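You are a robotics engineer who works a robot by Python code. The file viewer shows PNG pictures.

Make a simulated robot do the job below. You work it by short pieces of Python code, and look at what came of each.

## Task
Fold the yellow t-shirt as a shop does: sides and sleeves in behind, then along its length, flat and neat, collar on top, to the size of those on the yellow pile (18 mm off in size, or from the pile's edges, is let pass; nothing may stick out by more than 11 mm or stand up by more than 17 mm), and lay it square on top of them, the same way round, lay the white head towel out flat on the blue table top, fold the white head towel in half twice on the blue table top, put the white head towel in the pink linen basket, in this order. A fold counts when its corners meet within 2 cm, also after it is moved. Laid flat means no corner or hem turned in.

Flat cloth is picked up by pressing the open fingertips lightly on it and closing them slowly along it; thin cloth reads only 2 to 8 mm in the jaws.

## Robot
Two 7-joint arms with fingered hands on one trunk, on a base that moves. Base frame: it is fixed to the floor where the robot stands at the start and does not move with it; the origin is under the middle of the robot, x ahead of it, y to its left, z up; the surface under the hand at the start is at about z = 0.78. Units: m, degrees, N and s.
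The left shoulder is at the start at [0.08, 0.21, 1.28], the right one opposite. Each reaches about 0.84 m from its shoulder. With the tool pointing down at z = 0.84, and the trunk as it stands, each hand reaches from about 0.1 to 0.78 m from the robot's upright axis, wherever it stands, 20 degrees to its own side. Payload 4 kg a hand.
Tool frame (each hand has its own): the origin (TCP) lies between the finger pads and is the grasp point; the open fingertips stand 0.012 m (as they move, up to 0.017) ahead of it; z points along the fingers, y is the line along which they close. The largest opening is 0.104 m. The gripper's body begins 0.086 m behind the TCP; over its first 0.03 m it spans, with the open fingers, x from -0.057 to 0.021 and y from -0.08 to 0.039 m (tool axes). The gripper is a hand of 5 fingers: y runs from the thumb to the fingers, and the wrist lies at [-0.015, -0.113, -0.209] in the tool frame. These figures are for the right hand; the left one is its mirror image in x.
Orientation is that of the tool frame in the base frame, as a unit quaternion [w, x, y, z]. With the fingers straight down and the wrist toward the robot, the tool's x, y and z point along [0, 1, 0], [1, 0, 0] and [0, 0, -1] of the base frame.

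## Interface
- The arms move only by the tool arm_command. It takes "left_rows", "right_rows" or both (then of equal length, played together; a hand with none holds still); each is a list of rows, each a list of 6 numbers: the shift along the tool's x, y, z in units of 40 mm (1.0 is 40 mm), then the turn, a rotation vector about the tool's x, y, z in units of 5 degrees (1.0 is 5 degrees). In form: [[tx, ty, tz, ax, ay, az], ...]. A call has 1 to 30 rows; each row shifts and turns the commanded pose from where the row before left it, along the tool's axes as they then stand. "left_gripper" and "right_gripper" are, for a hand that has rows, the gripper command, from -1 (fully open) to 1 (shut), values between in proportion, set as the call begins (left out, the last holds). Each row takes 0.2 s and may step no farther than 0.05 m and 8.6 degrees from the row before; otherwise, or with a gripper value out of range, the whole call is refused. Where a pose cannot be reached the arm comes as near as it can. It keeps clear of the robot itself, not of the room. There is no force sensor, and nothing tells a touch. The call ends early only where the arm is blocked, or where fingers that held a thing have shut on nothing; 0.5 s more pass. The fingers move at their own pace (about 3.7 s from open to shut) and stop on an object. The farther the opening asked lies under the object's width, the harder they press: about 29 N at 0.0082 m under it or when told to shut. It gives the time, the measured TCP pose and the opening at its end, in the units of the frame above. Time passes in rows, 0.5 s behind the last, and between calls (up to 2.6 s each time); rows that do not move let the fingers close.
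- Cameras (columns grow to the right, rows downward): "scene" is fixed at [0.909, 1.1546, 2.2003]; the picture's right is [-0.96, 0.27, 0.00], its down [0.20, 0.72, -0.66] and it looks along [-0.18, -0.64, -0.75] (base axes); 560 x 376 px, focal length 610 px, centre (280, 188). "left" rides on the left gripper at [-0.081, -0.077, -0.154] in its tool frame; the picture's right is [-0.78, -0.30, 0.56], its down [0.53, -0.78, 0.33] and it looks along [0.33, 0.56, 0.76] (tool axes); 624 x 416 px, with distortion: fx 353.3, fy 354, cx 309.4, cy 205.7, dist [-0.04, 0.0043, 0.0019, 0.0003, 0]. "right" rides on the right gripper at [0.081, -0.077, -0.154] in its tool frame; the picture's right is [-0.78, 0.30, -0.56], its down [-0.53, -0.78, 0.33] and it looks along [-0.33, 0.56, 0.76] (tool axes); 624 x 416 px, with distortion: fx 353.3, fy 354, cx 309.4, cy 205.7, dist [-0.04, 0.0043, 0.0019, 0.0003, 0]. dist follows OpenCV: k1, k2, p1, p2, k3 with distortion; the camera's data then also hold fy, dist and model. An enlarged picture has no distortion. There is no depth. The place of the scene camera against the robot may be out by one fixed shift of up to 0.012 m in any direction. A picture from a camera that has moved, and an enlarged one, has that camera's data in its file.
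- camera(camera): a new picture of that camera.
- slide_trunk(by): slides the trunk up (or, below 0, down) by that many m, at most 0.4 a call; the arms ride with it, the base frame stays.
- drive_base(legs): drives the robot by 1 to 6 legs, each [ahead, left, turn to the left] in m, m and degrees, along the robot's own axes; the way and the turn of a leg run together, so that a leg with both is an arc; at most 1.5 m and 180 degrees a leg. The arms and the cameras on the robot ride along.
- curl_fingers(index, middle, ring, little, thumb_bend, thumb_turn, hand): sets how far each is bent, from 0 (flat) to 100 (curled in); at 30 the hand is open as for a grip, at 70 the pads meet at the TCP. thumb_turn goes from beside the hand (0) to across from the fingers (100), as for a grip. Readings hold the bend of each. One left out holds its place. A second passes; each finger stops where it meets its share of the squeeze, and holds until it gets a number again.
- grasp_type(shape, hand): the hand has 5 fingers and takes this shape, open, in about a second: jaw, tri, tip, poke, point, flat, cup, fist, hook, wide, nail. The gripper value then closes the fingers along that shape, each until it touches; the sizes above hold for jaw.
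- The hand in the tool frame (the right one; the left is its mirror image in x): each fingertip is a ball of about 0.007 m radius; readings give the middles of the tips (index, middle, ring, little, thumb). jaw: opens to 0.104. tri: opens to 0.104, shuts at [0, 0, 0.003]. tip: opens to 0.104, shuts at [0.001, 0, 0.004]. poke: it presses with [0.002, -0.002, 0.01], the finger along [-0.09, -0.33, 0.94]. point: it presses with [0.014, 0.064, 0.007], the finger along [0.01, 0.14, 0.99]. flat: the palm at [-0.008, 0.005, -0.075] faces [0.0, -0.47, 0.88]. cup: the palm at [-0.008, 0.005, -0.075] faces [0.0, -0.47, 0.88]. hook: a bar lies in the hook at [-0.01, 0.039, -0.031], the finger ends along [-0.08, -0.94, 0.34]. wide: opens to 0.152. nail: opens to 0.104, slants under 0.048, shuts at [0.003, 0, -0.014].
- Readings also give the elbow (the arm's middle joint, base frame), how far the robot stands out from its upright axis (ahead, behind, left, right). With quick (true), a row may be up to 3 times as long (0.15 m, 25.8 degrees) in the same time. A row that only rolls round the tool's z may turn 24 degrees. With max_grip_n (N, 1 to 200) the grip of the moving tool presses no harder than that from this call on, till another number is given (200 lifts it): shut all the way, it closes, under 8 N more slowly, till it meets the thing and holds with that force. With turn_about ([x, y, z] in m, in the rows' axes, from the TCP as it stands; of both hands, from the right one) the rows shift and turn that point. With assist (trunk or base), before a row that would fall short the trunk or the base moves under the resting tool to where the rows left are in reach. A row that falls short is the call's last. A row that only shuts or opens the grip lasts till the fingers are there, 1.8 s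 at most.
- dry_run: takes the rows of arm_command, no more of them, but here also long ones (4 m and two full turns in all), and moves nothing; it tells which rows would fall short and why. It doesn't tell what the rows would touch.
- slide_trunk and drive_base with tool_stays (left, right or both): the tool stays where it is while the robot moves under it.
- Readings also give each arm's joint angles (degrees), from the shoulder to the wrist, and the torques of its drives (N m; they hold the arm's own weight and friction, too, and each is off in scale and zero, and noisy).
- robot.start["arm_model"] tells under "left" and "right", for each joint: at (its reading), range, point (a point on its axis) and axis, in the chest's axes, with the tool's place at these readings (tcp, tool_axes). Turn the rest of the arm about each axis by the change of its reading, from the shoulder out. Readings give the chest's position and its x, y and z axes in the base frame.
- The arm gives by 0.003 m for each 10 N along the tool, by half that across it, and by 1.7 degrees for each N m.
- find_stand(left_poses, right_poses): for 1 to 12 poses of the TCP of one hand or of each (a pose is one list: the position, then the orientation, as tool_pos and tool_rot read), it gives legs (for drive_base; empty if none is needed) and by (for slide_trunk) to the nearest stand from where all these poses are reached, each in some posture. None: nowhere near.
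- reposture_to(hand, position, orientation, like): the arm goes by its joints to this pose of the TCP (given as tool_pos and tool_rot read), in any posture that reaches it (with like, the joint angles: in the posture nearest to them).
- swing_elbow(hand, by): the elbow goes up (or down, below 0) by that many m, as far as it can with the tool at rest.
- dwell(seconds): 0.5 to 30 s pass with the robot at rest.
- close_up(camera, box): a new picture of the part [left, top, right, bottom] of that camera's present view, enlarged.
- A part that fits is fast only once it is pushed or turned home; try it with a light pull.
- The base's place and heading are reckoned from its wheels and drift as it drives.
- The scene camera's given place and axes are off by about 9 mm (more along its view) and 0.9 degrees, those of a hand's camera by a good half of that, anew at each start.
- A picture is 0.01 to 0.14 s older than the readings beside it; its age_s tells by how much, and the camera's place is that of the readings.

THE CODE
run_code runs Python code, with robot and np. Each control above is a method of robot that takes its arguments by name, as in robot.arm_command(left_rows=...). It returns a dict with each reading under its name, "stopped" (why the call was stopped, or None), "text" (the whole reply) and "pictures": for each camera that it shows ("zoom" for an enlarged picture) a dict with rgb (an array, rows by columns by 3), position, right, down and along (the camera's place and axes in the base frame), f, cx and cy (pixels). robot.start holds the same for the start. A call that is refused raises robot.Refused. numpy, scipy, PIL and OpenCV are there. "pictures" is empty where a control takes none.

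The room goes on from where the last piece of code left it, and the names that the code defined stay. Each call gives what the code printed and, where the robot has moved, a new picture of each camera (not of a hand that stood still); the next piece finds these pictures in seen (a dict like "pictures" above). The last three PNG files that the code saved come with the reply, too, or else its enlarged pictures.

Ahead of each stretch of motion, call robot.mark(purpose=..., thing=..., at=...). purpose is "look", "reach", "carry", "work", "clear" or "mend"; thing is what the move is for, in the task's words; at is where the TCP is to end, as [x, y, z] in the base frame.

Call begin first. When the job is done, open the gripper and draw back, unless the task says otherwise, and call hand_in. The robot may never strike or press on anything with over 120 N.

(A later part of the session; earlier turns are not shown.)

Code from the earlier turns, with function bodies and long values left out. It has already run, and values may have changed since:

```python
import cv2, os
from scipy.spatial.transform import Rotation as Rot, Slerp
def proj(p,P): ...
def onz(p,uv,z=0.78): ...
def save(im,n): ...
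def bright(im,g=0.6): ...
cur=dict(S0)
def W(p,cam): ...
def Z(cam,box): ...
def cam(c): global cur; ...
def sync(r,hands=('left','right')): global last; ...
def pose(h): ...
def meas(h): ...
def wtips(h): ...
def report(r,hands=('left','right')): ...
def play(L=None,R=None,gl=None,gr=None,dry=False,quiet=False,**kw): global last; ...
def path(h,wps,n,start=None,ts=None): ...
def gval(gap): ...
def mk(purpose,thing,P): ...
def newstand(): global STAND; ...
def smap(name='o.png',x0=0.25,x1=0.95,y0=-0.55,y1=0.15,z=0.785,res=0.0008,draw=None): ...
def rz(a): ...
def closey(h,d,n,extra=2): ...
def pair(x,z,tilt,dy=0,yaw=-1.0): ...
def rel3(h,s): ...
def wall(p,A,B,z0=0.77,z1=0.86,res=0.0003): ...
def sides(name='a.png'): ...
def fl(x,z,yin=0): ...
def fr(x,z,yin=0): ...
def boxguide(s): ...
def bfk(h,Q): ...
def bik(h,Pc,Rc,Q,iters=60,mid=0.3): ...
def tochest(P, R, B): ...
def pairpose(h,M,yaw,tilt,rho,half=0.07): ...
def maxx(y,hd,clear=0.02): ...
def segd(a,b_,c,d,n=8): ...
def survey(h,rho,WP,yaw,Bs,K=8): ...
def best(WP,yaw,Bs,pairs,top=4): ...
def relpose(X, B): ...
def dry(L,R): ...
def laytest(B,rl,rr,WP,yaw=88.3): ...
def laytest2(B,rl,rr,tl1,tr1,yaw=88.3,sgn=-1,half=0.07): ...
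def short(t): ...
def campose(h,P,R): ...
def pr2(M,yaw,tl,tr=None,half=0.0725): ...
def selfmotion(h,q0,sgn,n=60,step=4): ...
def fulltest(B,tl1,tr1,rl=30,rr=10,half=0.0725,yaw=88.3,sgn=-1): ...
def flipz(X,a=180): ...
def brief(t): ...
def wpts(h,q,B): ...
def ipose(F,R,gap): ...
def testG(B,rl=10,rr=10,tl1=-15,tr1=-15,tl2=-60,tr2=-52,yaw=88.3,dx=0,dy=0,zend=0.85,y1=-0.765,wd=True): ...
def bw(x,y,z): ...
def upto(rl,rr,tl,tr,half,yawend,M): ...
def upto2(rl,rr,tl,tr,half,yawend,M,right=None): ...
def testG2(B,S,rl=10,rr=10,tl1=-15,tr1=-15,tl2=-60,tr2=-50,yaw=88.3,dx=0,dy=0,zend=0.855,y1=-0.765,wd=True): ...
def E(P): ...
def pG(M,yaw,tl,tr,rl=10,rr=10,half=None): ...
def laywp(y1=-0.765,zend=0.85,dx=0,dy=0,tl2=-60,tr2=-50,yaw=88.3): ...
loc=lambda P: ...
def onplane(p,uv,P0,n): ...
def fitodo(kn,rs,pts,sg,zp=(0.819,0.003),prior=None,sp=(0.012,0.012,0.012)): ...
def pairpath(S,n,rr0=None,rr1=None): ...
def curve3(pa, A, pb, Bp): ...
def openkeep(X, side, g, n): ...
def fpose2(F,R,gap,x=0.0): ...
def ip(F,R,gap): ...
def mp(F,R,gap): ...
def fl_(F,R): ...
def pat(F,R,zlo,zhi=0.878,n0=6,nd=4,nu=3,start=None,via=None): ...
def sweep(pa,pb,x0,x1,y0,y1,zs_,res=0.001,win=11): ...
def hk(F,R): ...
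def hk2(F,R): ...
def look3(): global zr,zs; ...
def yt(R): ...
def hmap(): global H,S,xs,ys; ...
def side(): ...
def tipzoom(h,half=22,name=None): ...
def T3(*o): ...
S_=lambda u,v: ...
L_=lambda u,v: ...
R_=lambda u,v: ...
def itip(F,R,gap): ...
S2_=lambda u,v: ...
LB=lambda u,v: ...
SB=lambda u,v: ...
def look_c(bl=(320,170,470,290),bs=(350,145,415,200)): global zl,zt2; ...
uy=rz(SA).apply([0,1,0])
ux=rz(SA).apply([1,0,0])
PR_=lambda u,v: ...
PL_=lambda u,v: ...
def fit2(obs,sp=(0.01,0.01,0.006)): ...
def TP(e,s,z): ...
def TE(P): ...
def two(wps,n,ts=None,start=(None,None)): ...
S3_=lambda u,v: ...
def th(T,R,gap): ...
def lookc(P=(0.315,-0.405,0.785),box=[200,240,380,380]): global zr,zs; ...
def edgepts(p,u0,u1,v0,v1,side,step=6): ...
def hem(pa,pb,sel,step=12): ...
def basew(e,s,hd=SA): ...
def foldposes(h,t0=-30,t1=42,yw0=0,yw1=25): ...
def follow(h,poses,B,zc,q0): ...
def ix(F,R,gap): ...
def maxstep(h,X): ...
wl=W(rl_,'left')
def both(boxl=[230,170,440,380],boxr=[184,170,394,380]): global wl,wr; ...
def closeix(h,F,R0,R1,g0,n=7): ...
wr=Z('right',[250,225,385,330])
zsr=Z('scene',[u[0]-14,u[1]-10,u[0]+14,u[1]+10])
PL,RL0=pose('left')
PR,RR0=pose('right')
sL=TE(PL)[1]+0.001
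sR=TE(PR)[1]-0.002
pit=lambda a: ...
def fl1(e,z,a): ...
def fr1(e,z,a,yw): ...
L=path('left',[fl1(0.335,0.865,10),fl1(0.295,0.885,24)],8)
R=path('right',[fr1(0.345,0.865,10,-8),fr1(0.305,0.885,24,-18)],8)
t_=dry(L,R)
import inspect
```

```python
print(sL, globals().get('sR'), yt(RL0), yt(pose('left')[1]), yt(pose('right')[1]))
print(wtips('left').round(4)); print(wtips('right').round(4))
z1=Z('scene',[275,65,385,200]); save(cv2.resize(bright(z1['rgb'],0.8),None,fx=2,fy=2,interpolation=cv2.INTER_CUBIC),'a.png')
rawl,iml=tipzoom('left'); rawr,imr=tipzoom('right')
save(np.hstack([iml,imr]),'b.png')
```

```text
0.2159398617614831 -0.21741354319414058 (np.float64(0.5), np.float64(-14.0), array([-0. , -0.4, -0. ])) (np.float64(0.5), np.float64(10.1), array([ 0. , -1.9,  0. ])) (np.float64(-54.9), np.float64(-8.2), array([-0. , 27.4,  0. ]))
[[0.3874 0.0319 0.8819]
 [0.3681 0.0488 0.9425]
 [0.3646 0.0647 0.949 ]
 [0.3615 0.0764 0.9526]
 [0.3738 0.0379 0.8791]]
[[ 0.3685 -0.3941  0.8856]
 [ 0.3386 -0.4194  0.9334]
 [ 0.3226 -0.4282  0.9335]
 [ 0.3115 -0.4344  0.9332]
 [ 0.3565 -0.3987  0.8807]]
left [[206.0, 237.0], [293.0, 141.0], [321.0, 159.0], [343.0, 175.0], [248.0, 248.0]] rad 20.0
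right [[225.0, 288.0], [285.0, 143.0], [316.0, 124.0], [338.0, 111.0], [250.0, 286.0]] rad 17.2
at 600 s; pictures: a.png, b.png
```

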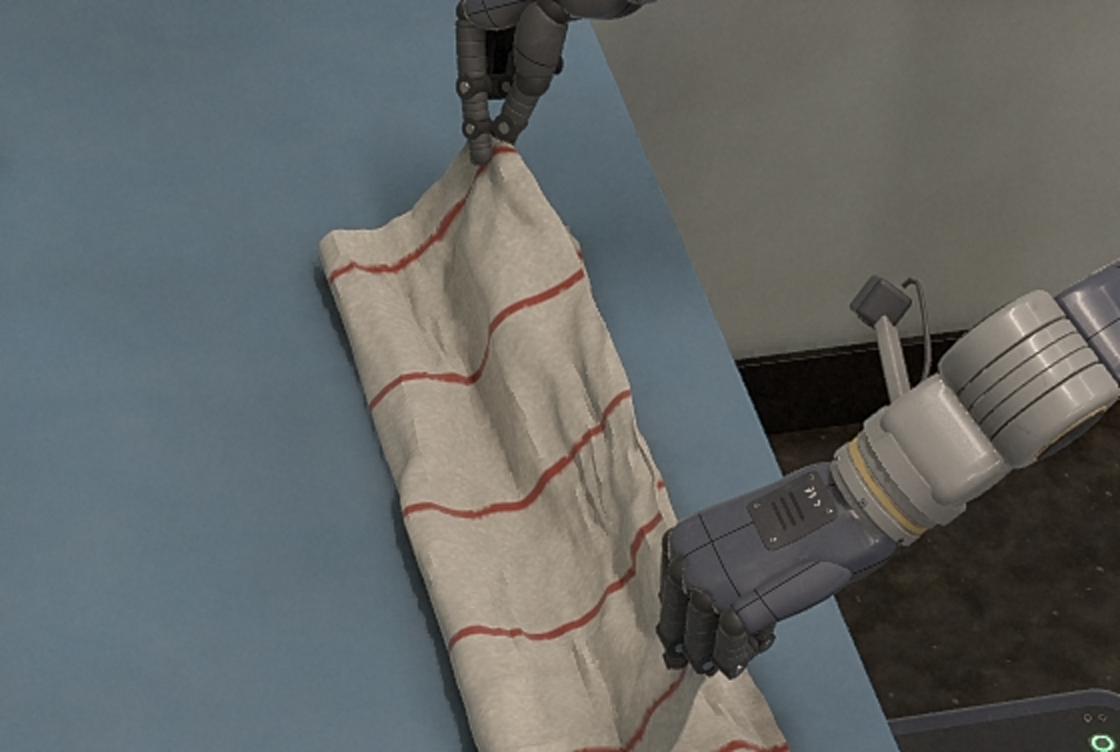

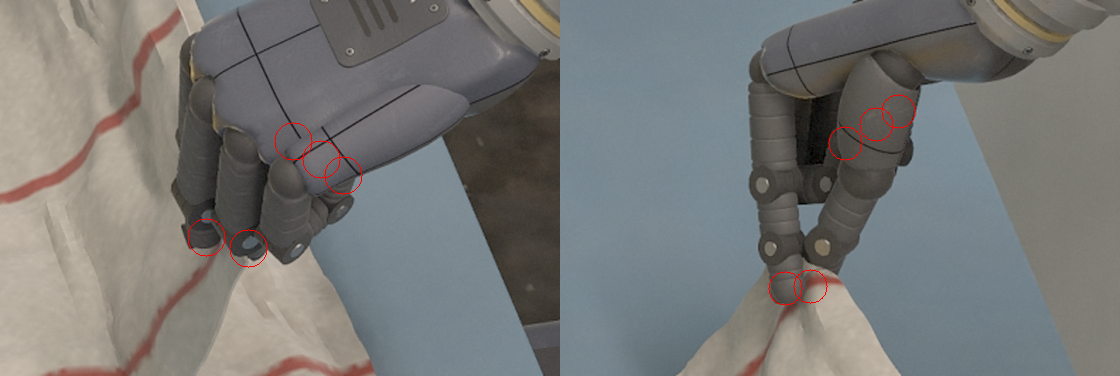

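```python
for P in [(0.313,0.052,0.78),(0.297,-0.428,0.78)]: print(np.round(TE(np.array(P)),4))
cam('left'); cam('right')
pl=W(cur['left'],'left'); pr=W(cur['right'],'right')
save(np.hstack([bright(pl['rgb'],0.8),bright(pr['rgb'],0.8)]),'a.png')
print('R stripe/hem',T3((zsr,(352,188)),(wr,(379,262))))
print('R bottom corner',TE(onz(wr,(502,368),0.783)), 'stripe', TE(onz(wr,(430,412),0.783)))
print('L bottom corner', TE(onz(wl,(388,372),0.783)))
print(wl['rgb'].shape)
```

```text
[0.0631 0.2261 0.78  ]
[ 0.0756 -0.254   0.78  ]
R stripe/hem (array([ 0.3489, -0.3853,  0.8925]), array([0.8, 0.8]))
R bottom corner [ 0.07504966 -0.24848461  0.783     ] stripe [ 0.07811942 -0.21558159  0.783     ]
L bottom corner [0.11481509 0.23576748 0.783     ]
(414, 624, 3)
at 600 s; pictures: a.png
```

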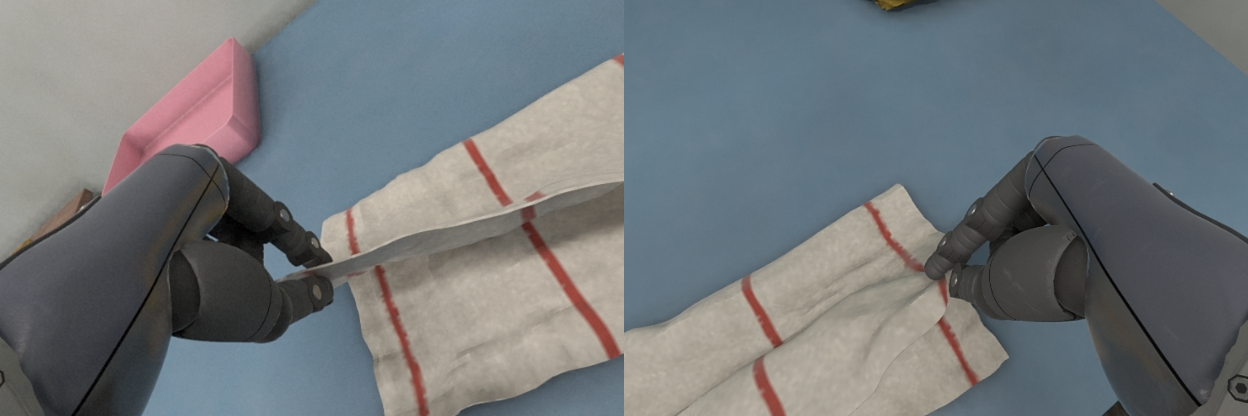

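```python
im=smap('o.png',0.24,0.56,-0.50,0.12,z=0.782,res=0.0006)
zc=Z('scene',[310,165,370,205]); save(cv2.resize(bright(zc['rgb'],0.8),None,fx=2,fy=2,interpolation=cv2.INTER_CUBIC),'a.png')
wl2=Z('left',[250,150,624,416]); save(cv2.resize(bright(wl2['rgb'],0.8),None,fx=2,fy=2,interpolation=cv2.INTER_CUBIC),'b.png')
```

```text
at 600 s; pictures: o.png, a.png, b.png
```

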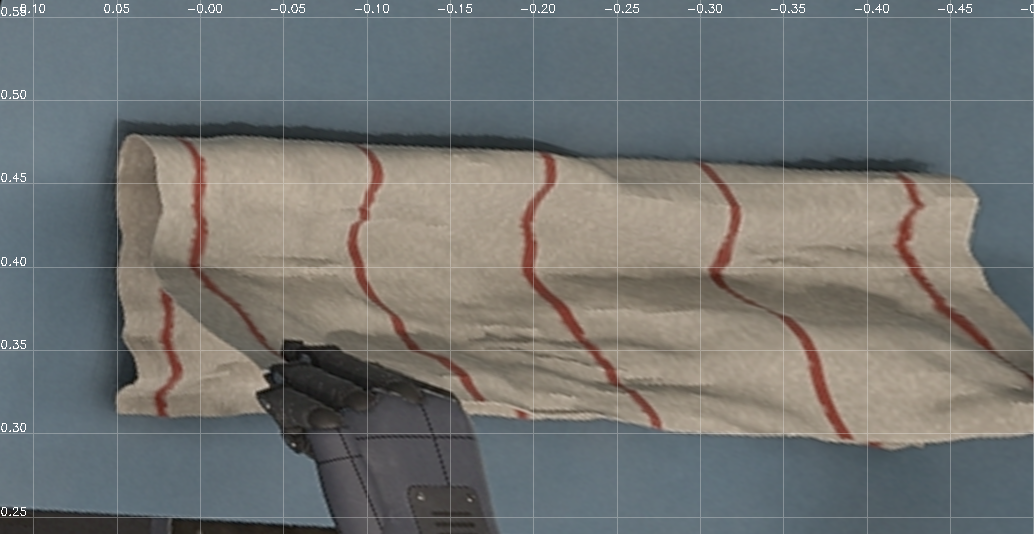

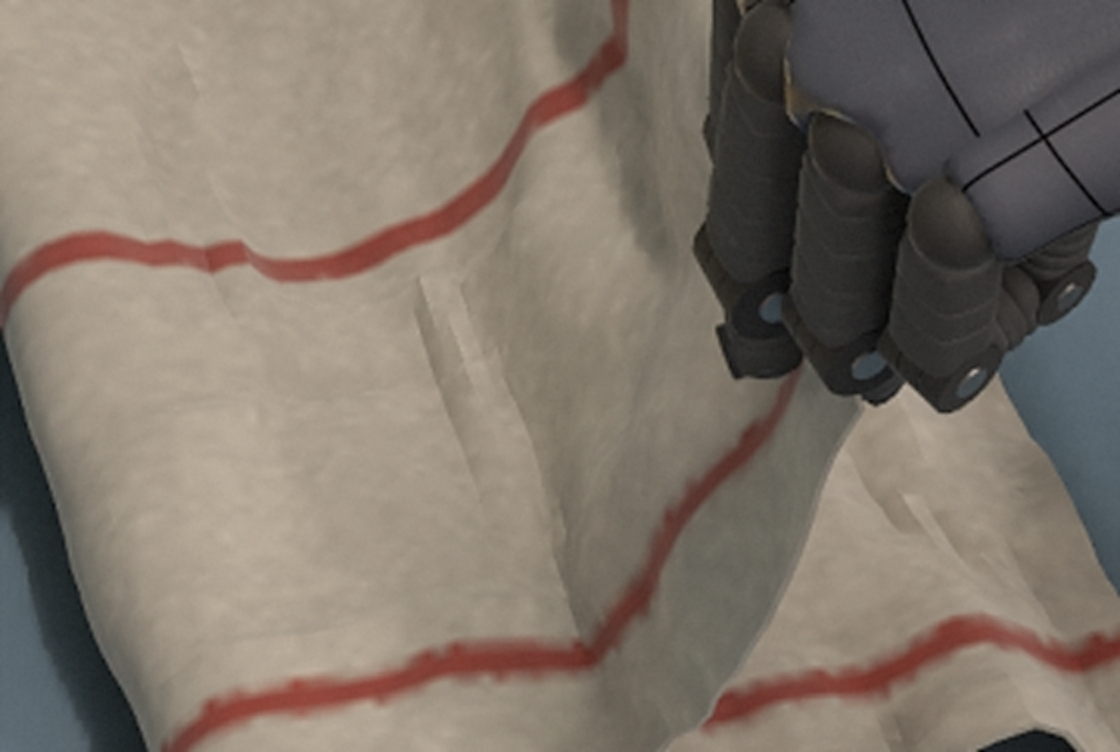

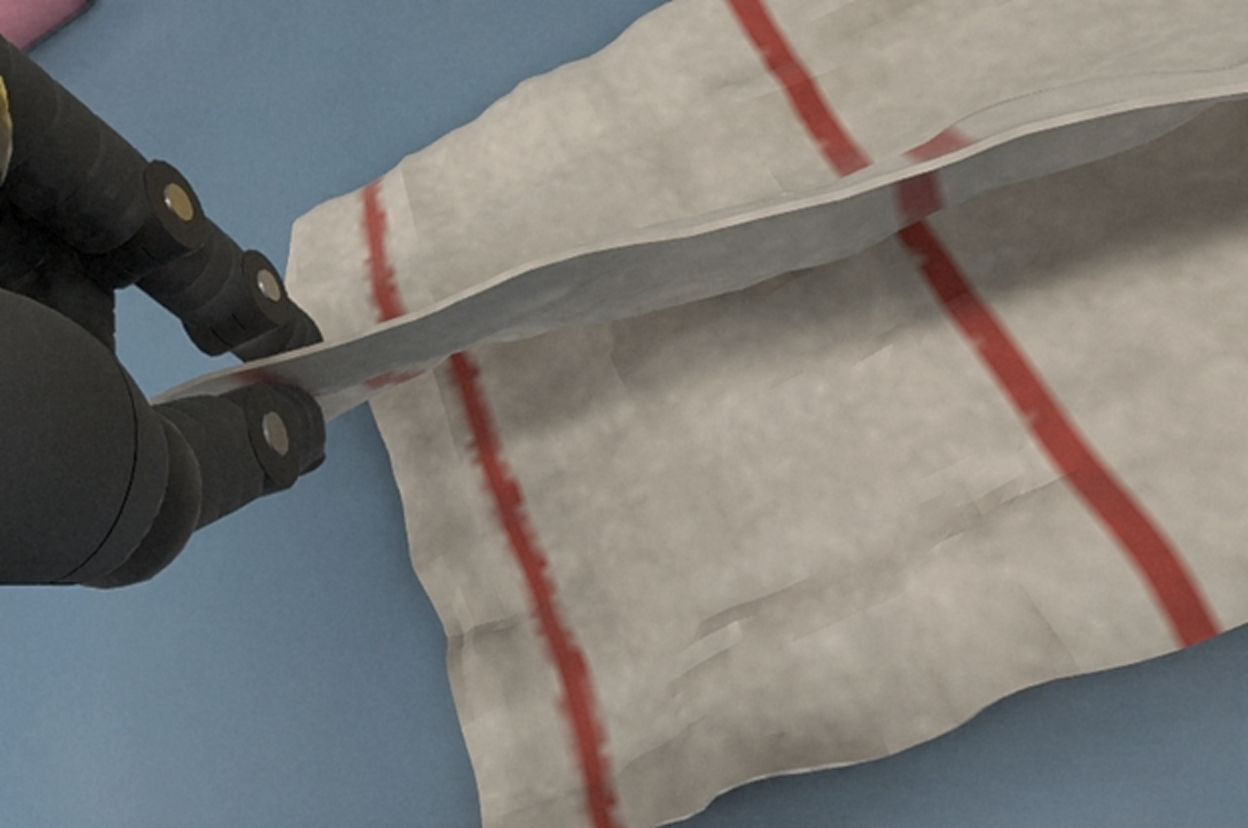

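```python
def fl1(e,s,z,a): return (TP(e,s,z),pit(a)*RL0)
def fr1(e,s,z,a,yw): return (TP(e,s,z),pit(a)*rz(yw)*RR0)
L=path('left',[fl1(0.100,0.205,0.855,40),fl1(0.078,0.196,0.822,52)],8)
R=path('right',[fr1(0.116,-0.221,0.857,40,-22),fr1(0.098,-0.225,0.824,52,-25)],8)
print(yt(L[-1][1]),yt(R[-1][1]),maxstep('left',L),maxstep('right',R))
t=dry(L,R); print(brief(t))
if brief(t)=='OK':
    mk('work','white head towel: first fold, hem onto hem',L[-1][0])
    play(L,R)
    for c in('scene','left','right'): cam(c)
    both()
    print(wtips('left').round(4)[[0,4]],wtips('right').round(4)[[0,4]])
```

```text
(np.float64(1.4), np.float64(37.9), array([ 0. , -4.3,  0. ])) (np.float64(-59.8), np.float64(5.0), array([ 0. , 52.4, -0. ])) (np.float64(0.013932294166681309), np.float64(4.734367547021467)) (np.float64(0.012554131901763807), np.float64(4.987129995327543))
OK
t 603.7 stopped None base [-0.0629, -0.1529, -3.4] chest z 1.2795
left [0.3265 0.0212 0.8219] err mm [ 0.4  0.1 -0.1] deg 0.3 gap 0.0 q [-16, -36, 6, 96, 38, 17, -27] elb [-0.16  0.11  1.05]
right [ 0.3204 -0.3996  0.8242] err mm [-0.7  0.8  0.2] deg 0.4 gap 0.0 q [20, -34, -7, 98, -6, 0, 62] elb [-0.16 -0.3   1.04]
[[0.3344 0.0153 0.8223]
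 [0.3226 0.0205 0.8148]] [[ 0.3246 -0.3988  0.8255]
 [ 0.3158 -0.4027  0.8149]]
at 604 s; pictures: scene, right, left, b.png, a.png
```

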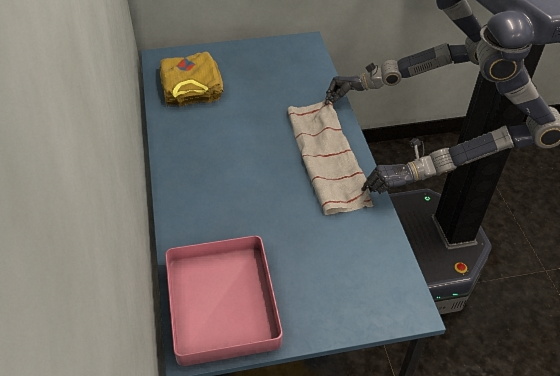

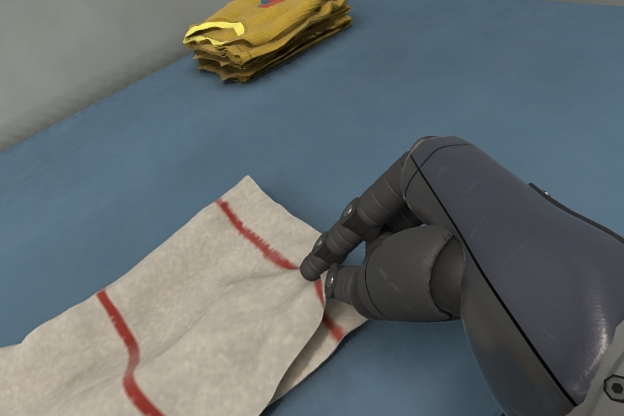

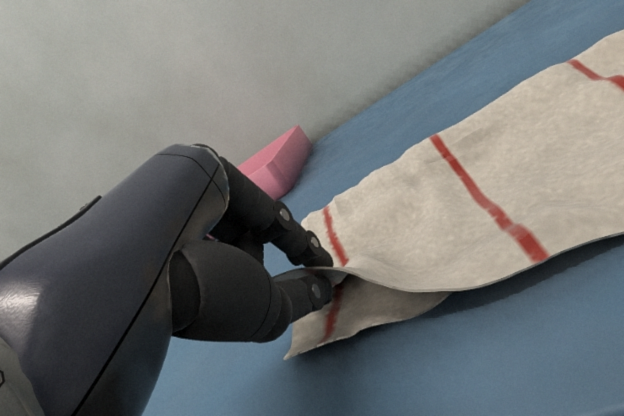

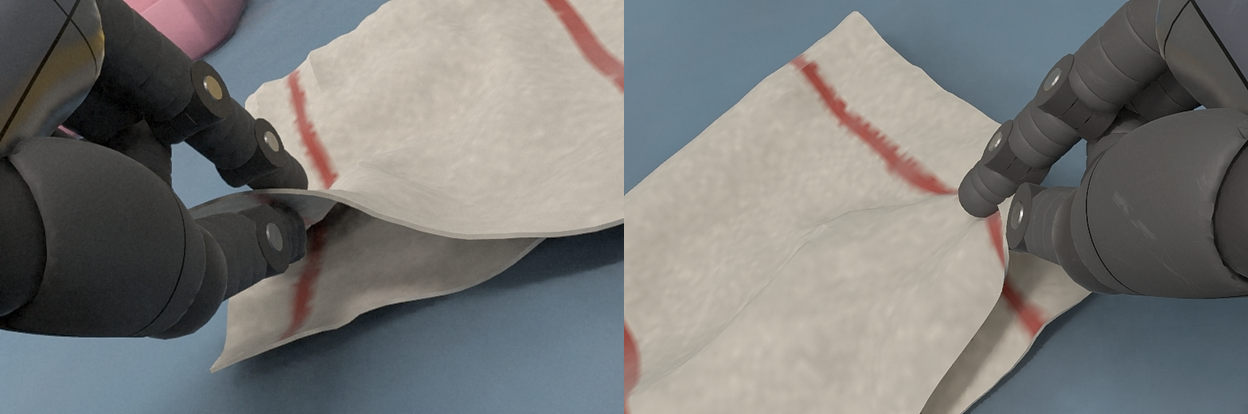

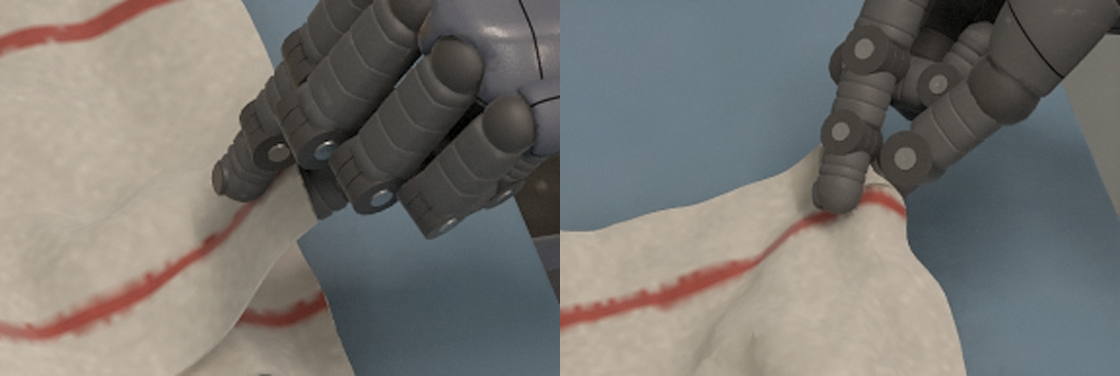

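```python
print('L bottom corner',T3((wl,(212,372)),(Z('scene',[345,180,395,220]),(0,0)))[0]*0)
zc=Z('scene',[345,175,399,215]); save(cv2.resize(bright(zc['rgb'],0.7),None,fx=2,fy=2,interpolation=cv2.INTER_CUBIC),'a.png')
zd=Z('scene',[285,85,385,215]); save(cv2.resize(bright(zd['rgb'],0.8),None,fx=2,fy=2,interpolation=cv2.INTER_CUBIC),'b.png')
print(zc['rgb'].shape,zd['rgb'].shape)
print('L bottom corner',TE(onz(wl,(212,372),0.785)),'stripe',TE(onz(wl,(288,340),0.785)))
print('R bottom stripe',TE(onz(wr,(408,332),0.783)))
X=T3((zsr,(347,215)),(wr,(379,262))); print('R top stripe',X,TE(X[0]))
im=smap('o.png',0.24,0.56,-0.50,0.12,z=0.79,res=0.0006)
```

```text
L bottom corner [0. 0. 0.]
(376, 560, 3) (376, 560, 3)
L bottom corner [0.07257214 0.24150763 0.785     ] stripe [0.07261957 0.2135412  0.785     ]
R bottom stripe [ 0.08089874 -0.21334644  0.783     ]
R top stripe (array([ 0.3045, -0.3883,  0.8222]), array([0.3, 0.3])) [ 0.08075701 -0.21388707  0.8222    ]
at 604 s; pictures: a.png, b.png, o.png
```

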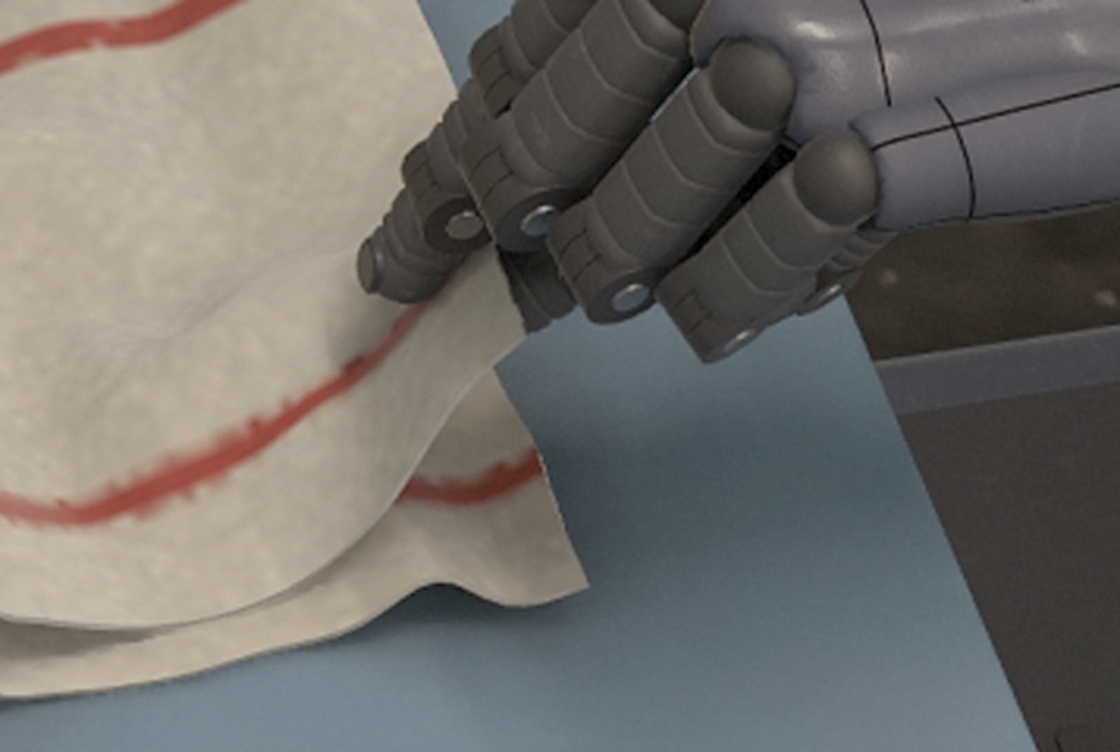

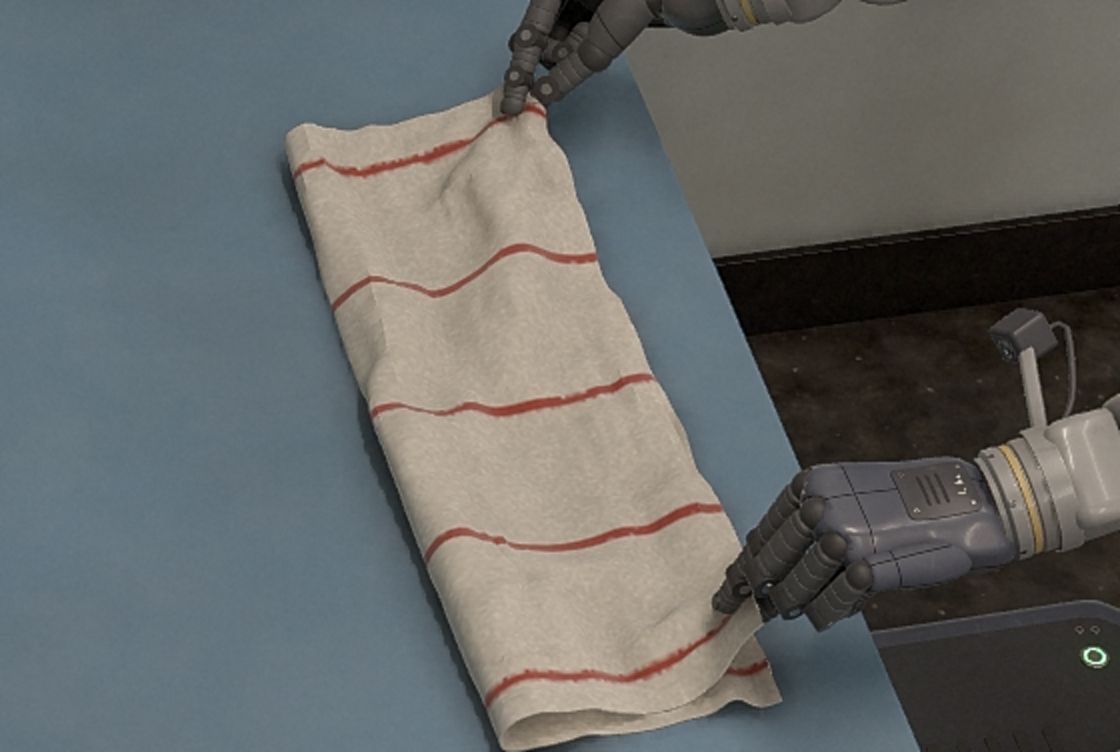

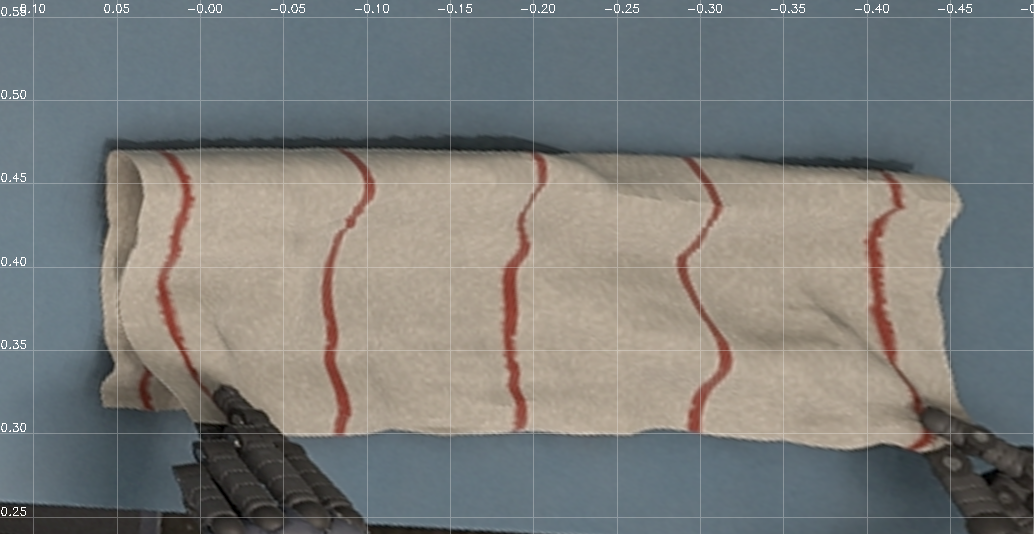

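```python
for nm,a,b in [('corner',(294,294),(212,372)),('stripe',(270.5,232),(288,340))]:
    X=T3((zc,a),(wl,b)); print(nm,X,TE(X[0]).round(4))
for z in (0.825,0.83,0.835,0.84): print(z,TE(onz(zc,(263.5,167.5),z)).round(4))
X=T3((zc,(237,125)),(wl,(256,194))); print('top stripe hem',X,TE(X[0]).round(4))
```

```text
corner (array([0.3162, 0.0606, 0.791 ]), array([0.6, 0.6])) [0.0658 0.2349 0.791 ]
stripe (array([0.3144, 0.0338, 0.7913]), array([0.6, 0.6])) [0.0656 0.2081 0.7913]
0.825 [0.0726 0.208  0.825 ]
0.83 [0.0745 0.2121 0.83  ]
0.835 [0.0763 0.2163 0.835 ]
0.84 [0.0782 0.2205 0.84  ]
top stripe hem (array([0.3248, 0.0184, 0.8295]), array([1., 1.])) [0.0769 0.1933 0.8295]
at 604 s; pictures: none, as the robot has not moved
```

```python
L=path('left',[fl1(0.071,0.212,0.804,56)],5)
R=path('right',[fr1(0.097,-0.226,0.807,52,-22)],5)
t=dry(L,R); print(brief(t))
if brief(t)=='OK':
    mk('work','white head towel: first fold, hem onto hem',L[-1][0])
    play(L,R)
    for c in('scene','left','right'): cam(c)
    both()
    print(wtips('left').round(4),wtips('right').round(4))
    im=smap('o.png',0.24,0.56,-0.50,0.12,z=0.79,res=0.0006)
```

```text
OK
t 605.2 stopped None base [-0.0629, -0.1529, -3.4] chest z 1.2795
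left [0.321  0.0373 0.8042] err mm [ 0.9 -0.1  0.2] deg 0.4 gap 0.0 q [-26, -36, 10, 88, 36, 29, -19] elb [-0.14  0.14  1.05]
right [ 0.3194 -0.4008  0.8073] err mm [-0.6  0.5  0.3] deg 0.1 gap 0.0 q [17, -32, -5, 94, -6, 3, 62] elb [-0.16 -0.31  1.04]
[[0.3288 0.0314 0.8052]
 [0.2809 0.0505 0.8461]
 [0.2748 0.0666 0.8492]
 [0.2705 0.0784 0.8502]
 [0.3176 0.0365 0.7969]] [[ 0.3236 -0.3998  0.8086]
 [ 0.2735 -0.4234  0.836 ]
 [ 0.259  -0.4313  0.8282]
 [ 0.249  -0.437   0.8226]
 [ 0.3149 -0.4044  0.7982]]
at 605 s; pictures: scene, right, left, b.png, a.png, o.png
```

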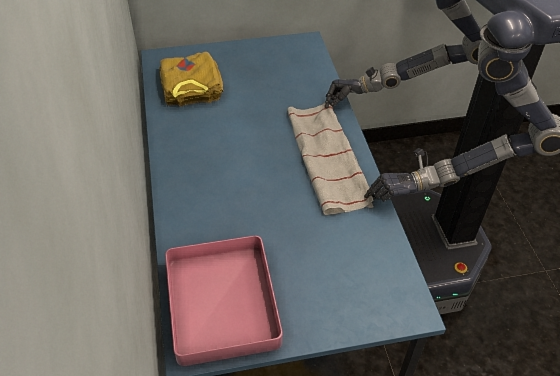

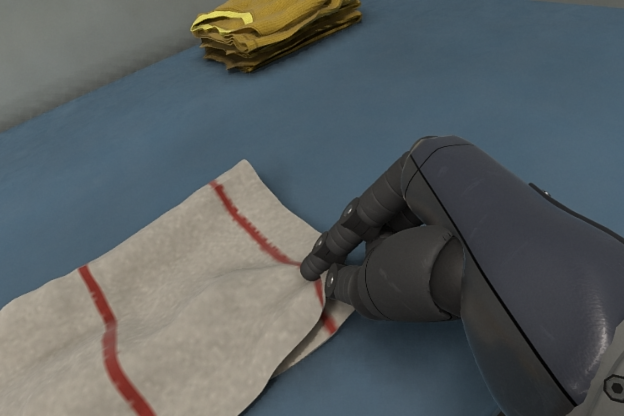

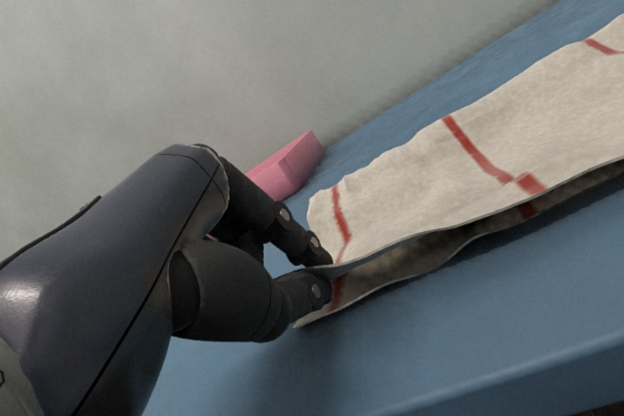

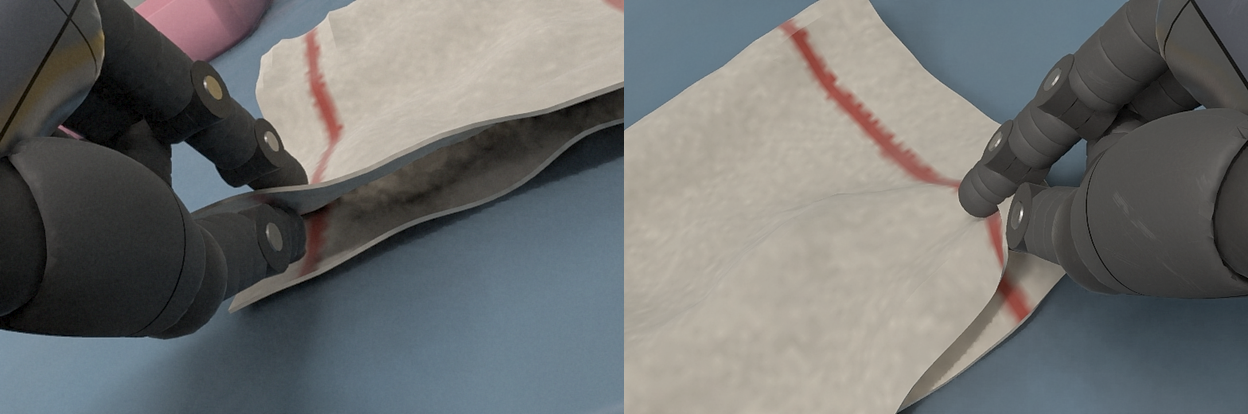

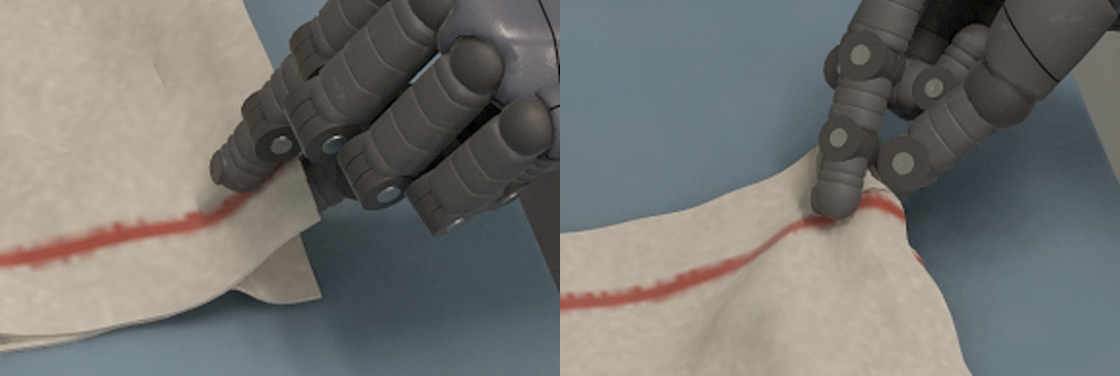

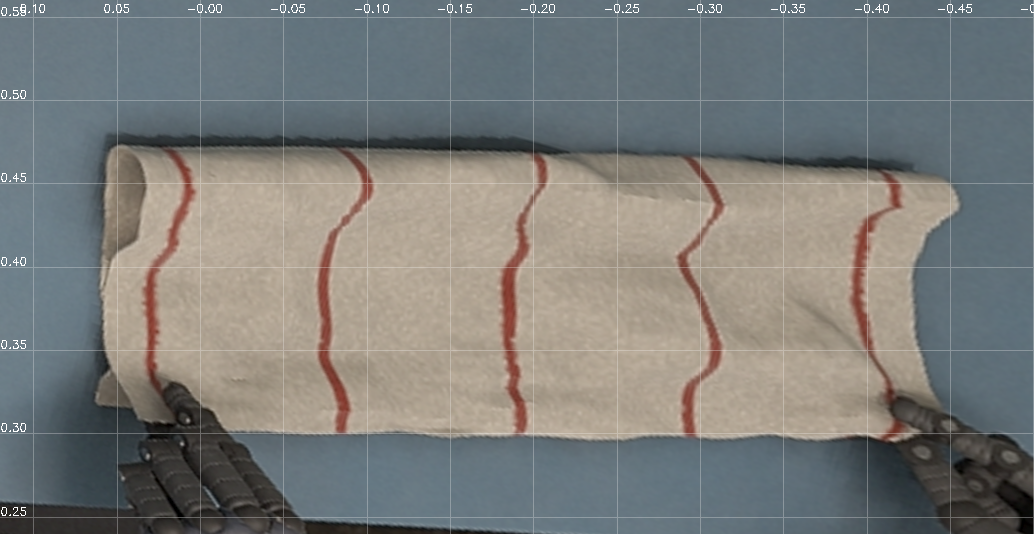

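```python
a=Z('right',[290,230,394,334]); 
u=proj(W(cur['scene'],'scene'),meas('right')[0]); b=Z('scene',[u[0]-12,u[1]-9,u[0]+12,u[1]+9])
save(cv2.resize(bright(a['rgb'],0.6),None,fx=2,fy=2,interpolation=cv2.INTER_CUBIC),'a.png')
save(cv2.resize(bright(b['rgb'],0.7),None,fx=2,fy=2,interpolation=cv2.INTER_CUBIC),'b.png')
```

```text
at 605 s; pictures: a.png, b.png
```

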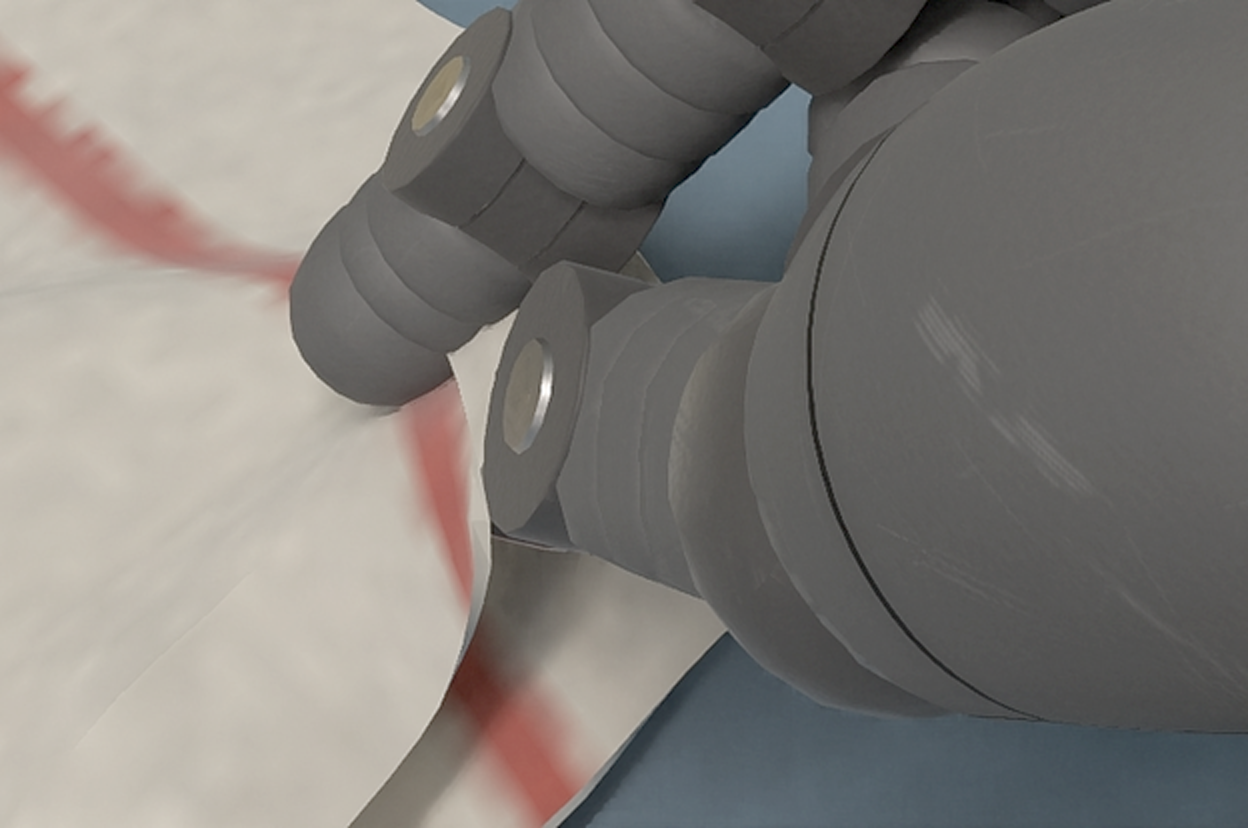

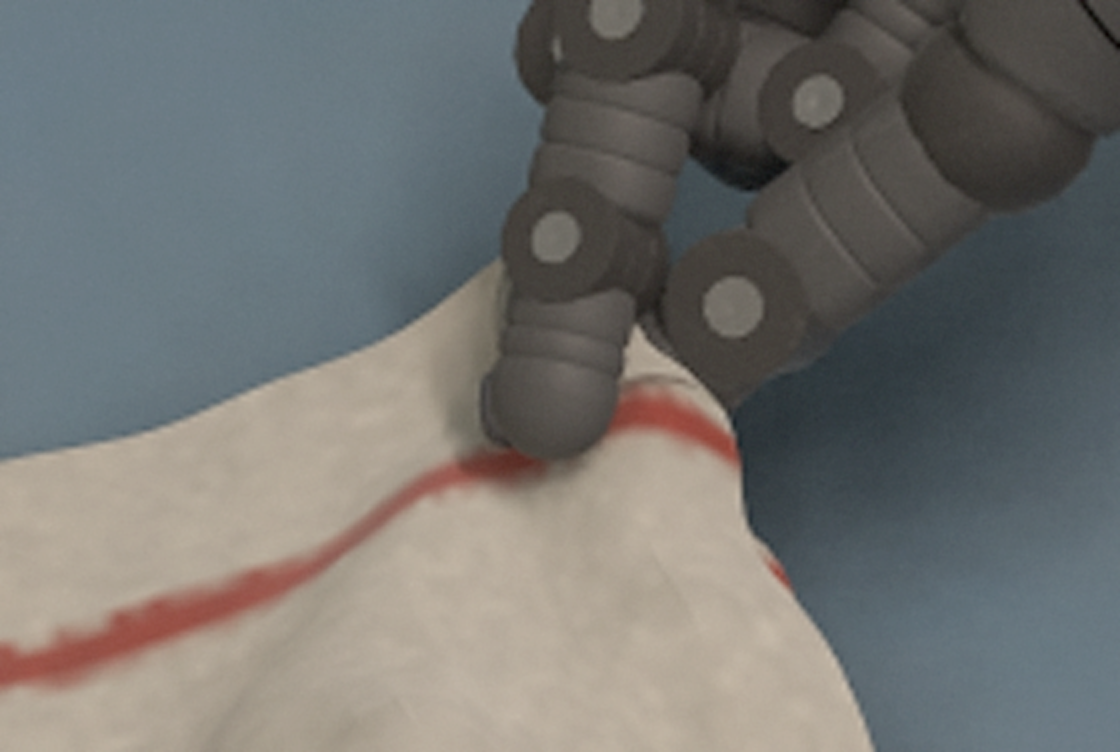

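```python
L=openkeep(pose('left'),-1,0.024,5); R=openkeep(pose('right'),-1,0.024,5)
mk('clear','white head towel: let go of the first fold',L[-1][0])
play(L,R,gl=gval(0.024),gr=gval(0.024))
for c in('scene','left','right'): cam(c)
both()
print(wtips('left').round(4)[[0,4]],wtips('right').round(4)[[0,4]])
```

```text
t 606.7 stopped None base [-0.0629, -0.1529, -3.4] chest z 1.2795
left [0.3295 0.0375 0.8122] err mm [ 0.5 -0.2  0.2] deg 0.4 gap 0.0247 q [-25, -36, 11, 90, 36, 26, -19] elb [-0.14  0.14  1.05]
right [ 0.3256 -0.4106  0.8086] err mm [-0.7  0.8  0.1] deg 0.1 gap 0.0265 q [14, -30, -2, 94, -5, 2, 62] elb [-0.16 -0.32  1.03]
[[0.3463 0.0377 0.8213]
 [0.3165 0.0364 0.796 ]] [[ 0.3383 -0.4251  0.8081]
 [ 0.3173 -0.3927  0.8036]]
at 607 s; pictures: scene, right, left, b.png, a.png
```

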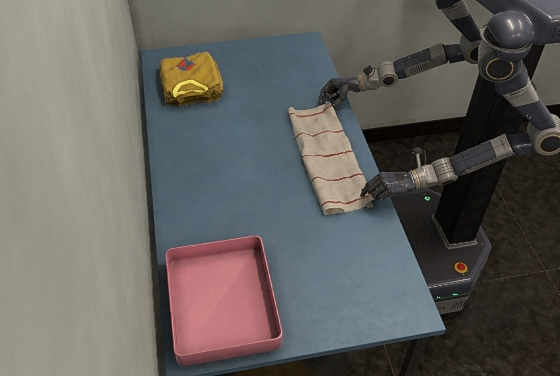

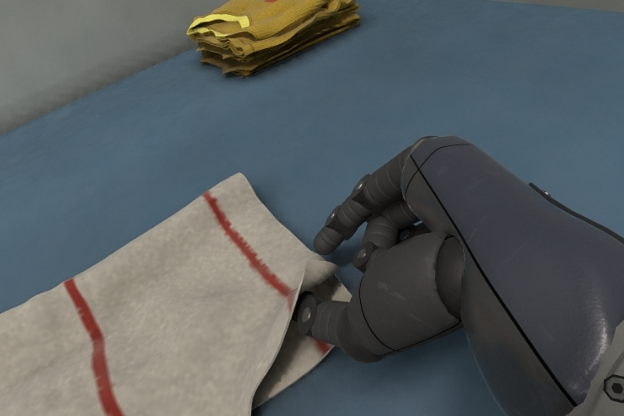

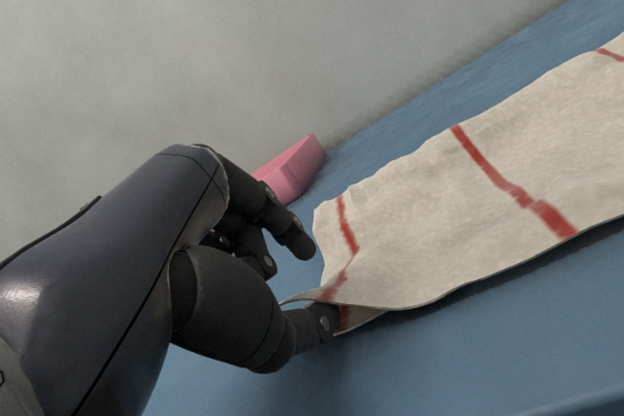

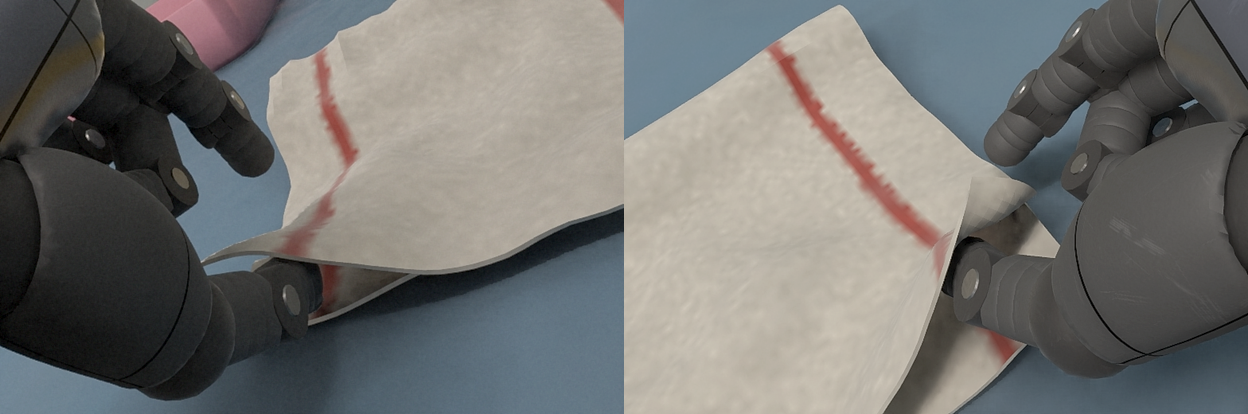

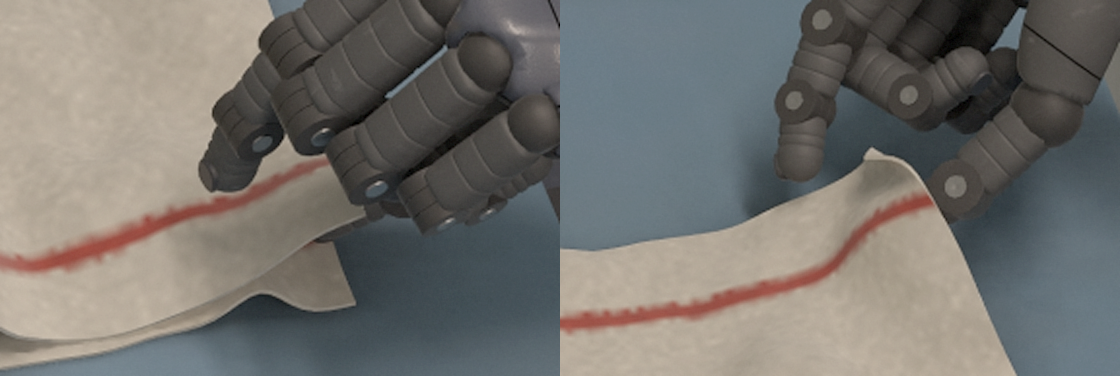

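```python
PL,RL=pose('left'); PR,RR=pose('right')
L=path('left',[(PL-0.012*ux+[0,0,-0.002],RL),(PL-0.032*ux+[0,0,-0.001],RL),(PL-0.055*ux+[0,0,0.03],pit(-8)*RL)],8)
R=path('right',[(PR-0.012*ux+[0,0,-0.005],RR),(PR-0.030*ux-0.004*uy+[0,0,-0.003],RR),(PR-0.045*ux-0.008*uy+[0,0,0.035],pit(-8)*RR)],8)
t=dry(L,R); print(brief(t))
if brief(t)=='OK':
    mk('clear','white head towel: draw out of the first fold',L[-1][0])
    play(L,R)
    for c in('scene','left','right'): cam(c)
    both([230,130,480,380],[144,130,394,380])
    im=smap('o.png',0.24,0.56,-0.50,0.12,z=0.787,res=0.0006)
```

```text
OK
t 609.4 stopped None base [-0.0629, -0.1529, -3.4] chest z 1.2785
left [0.2745 0.0406 0.8416] err mm [ 0.4 -0.3 -0.4] deg 0.1 gap 0.0247 q [-16, -48, 7, 106, 41, 16, -27] elb [-0.2   0.13  1.09]
right [ 0.281  -0.4169  0.8434] err mm [ 0.1 -0.1 -0.1] deg 0.3 gap 0.0265 q [8, -40, 2, 110, -4, -13, 63] elb [-0.2  -0.33  1.06]
at 609 s; pictures: scene, right, left, b.png, a.png, o.png
```

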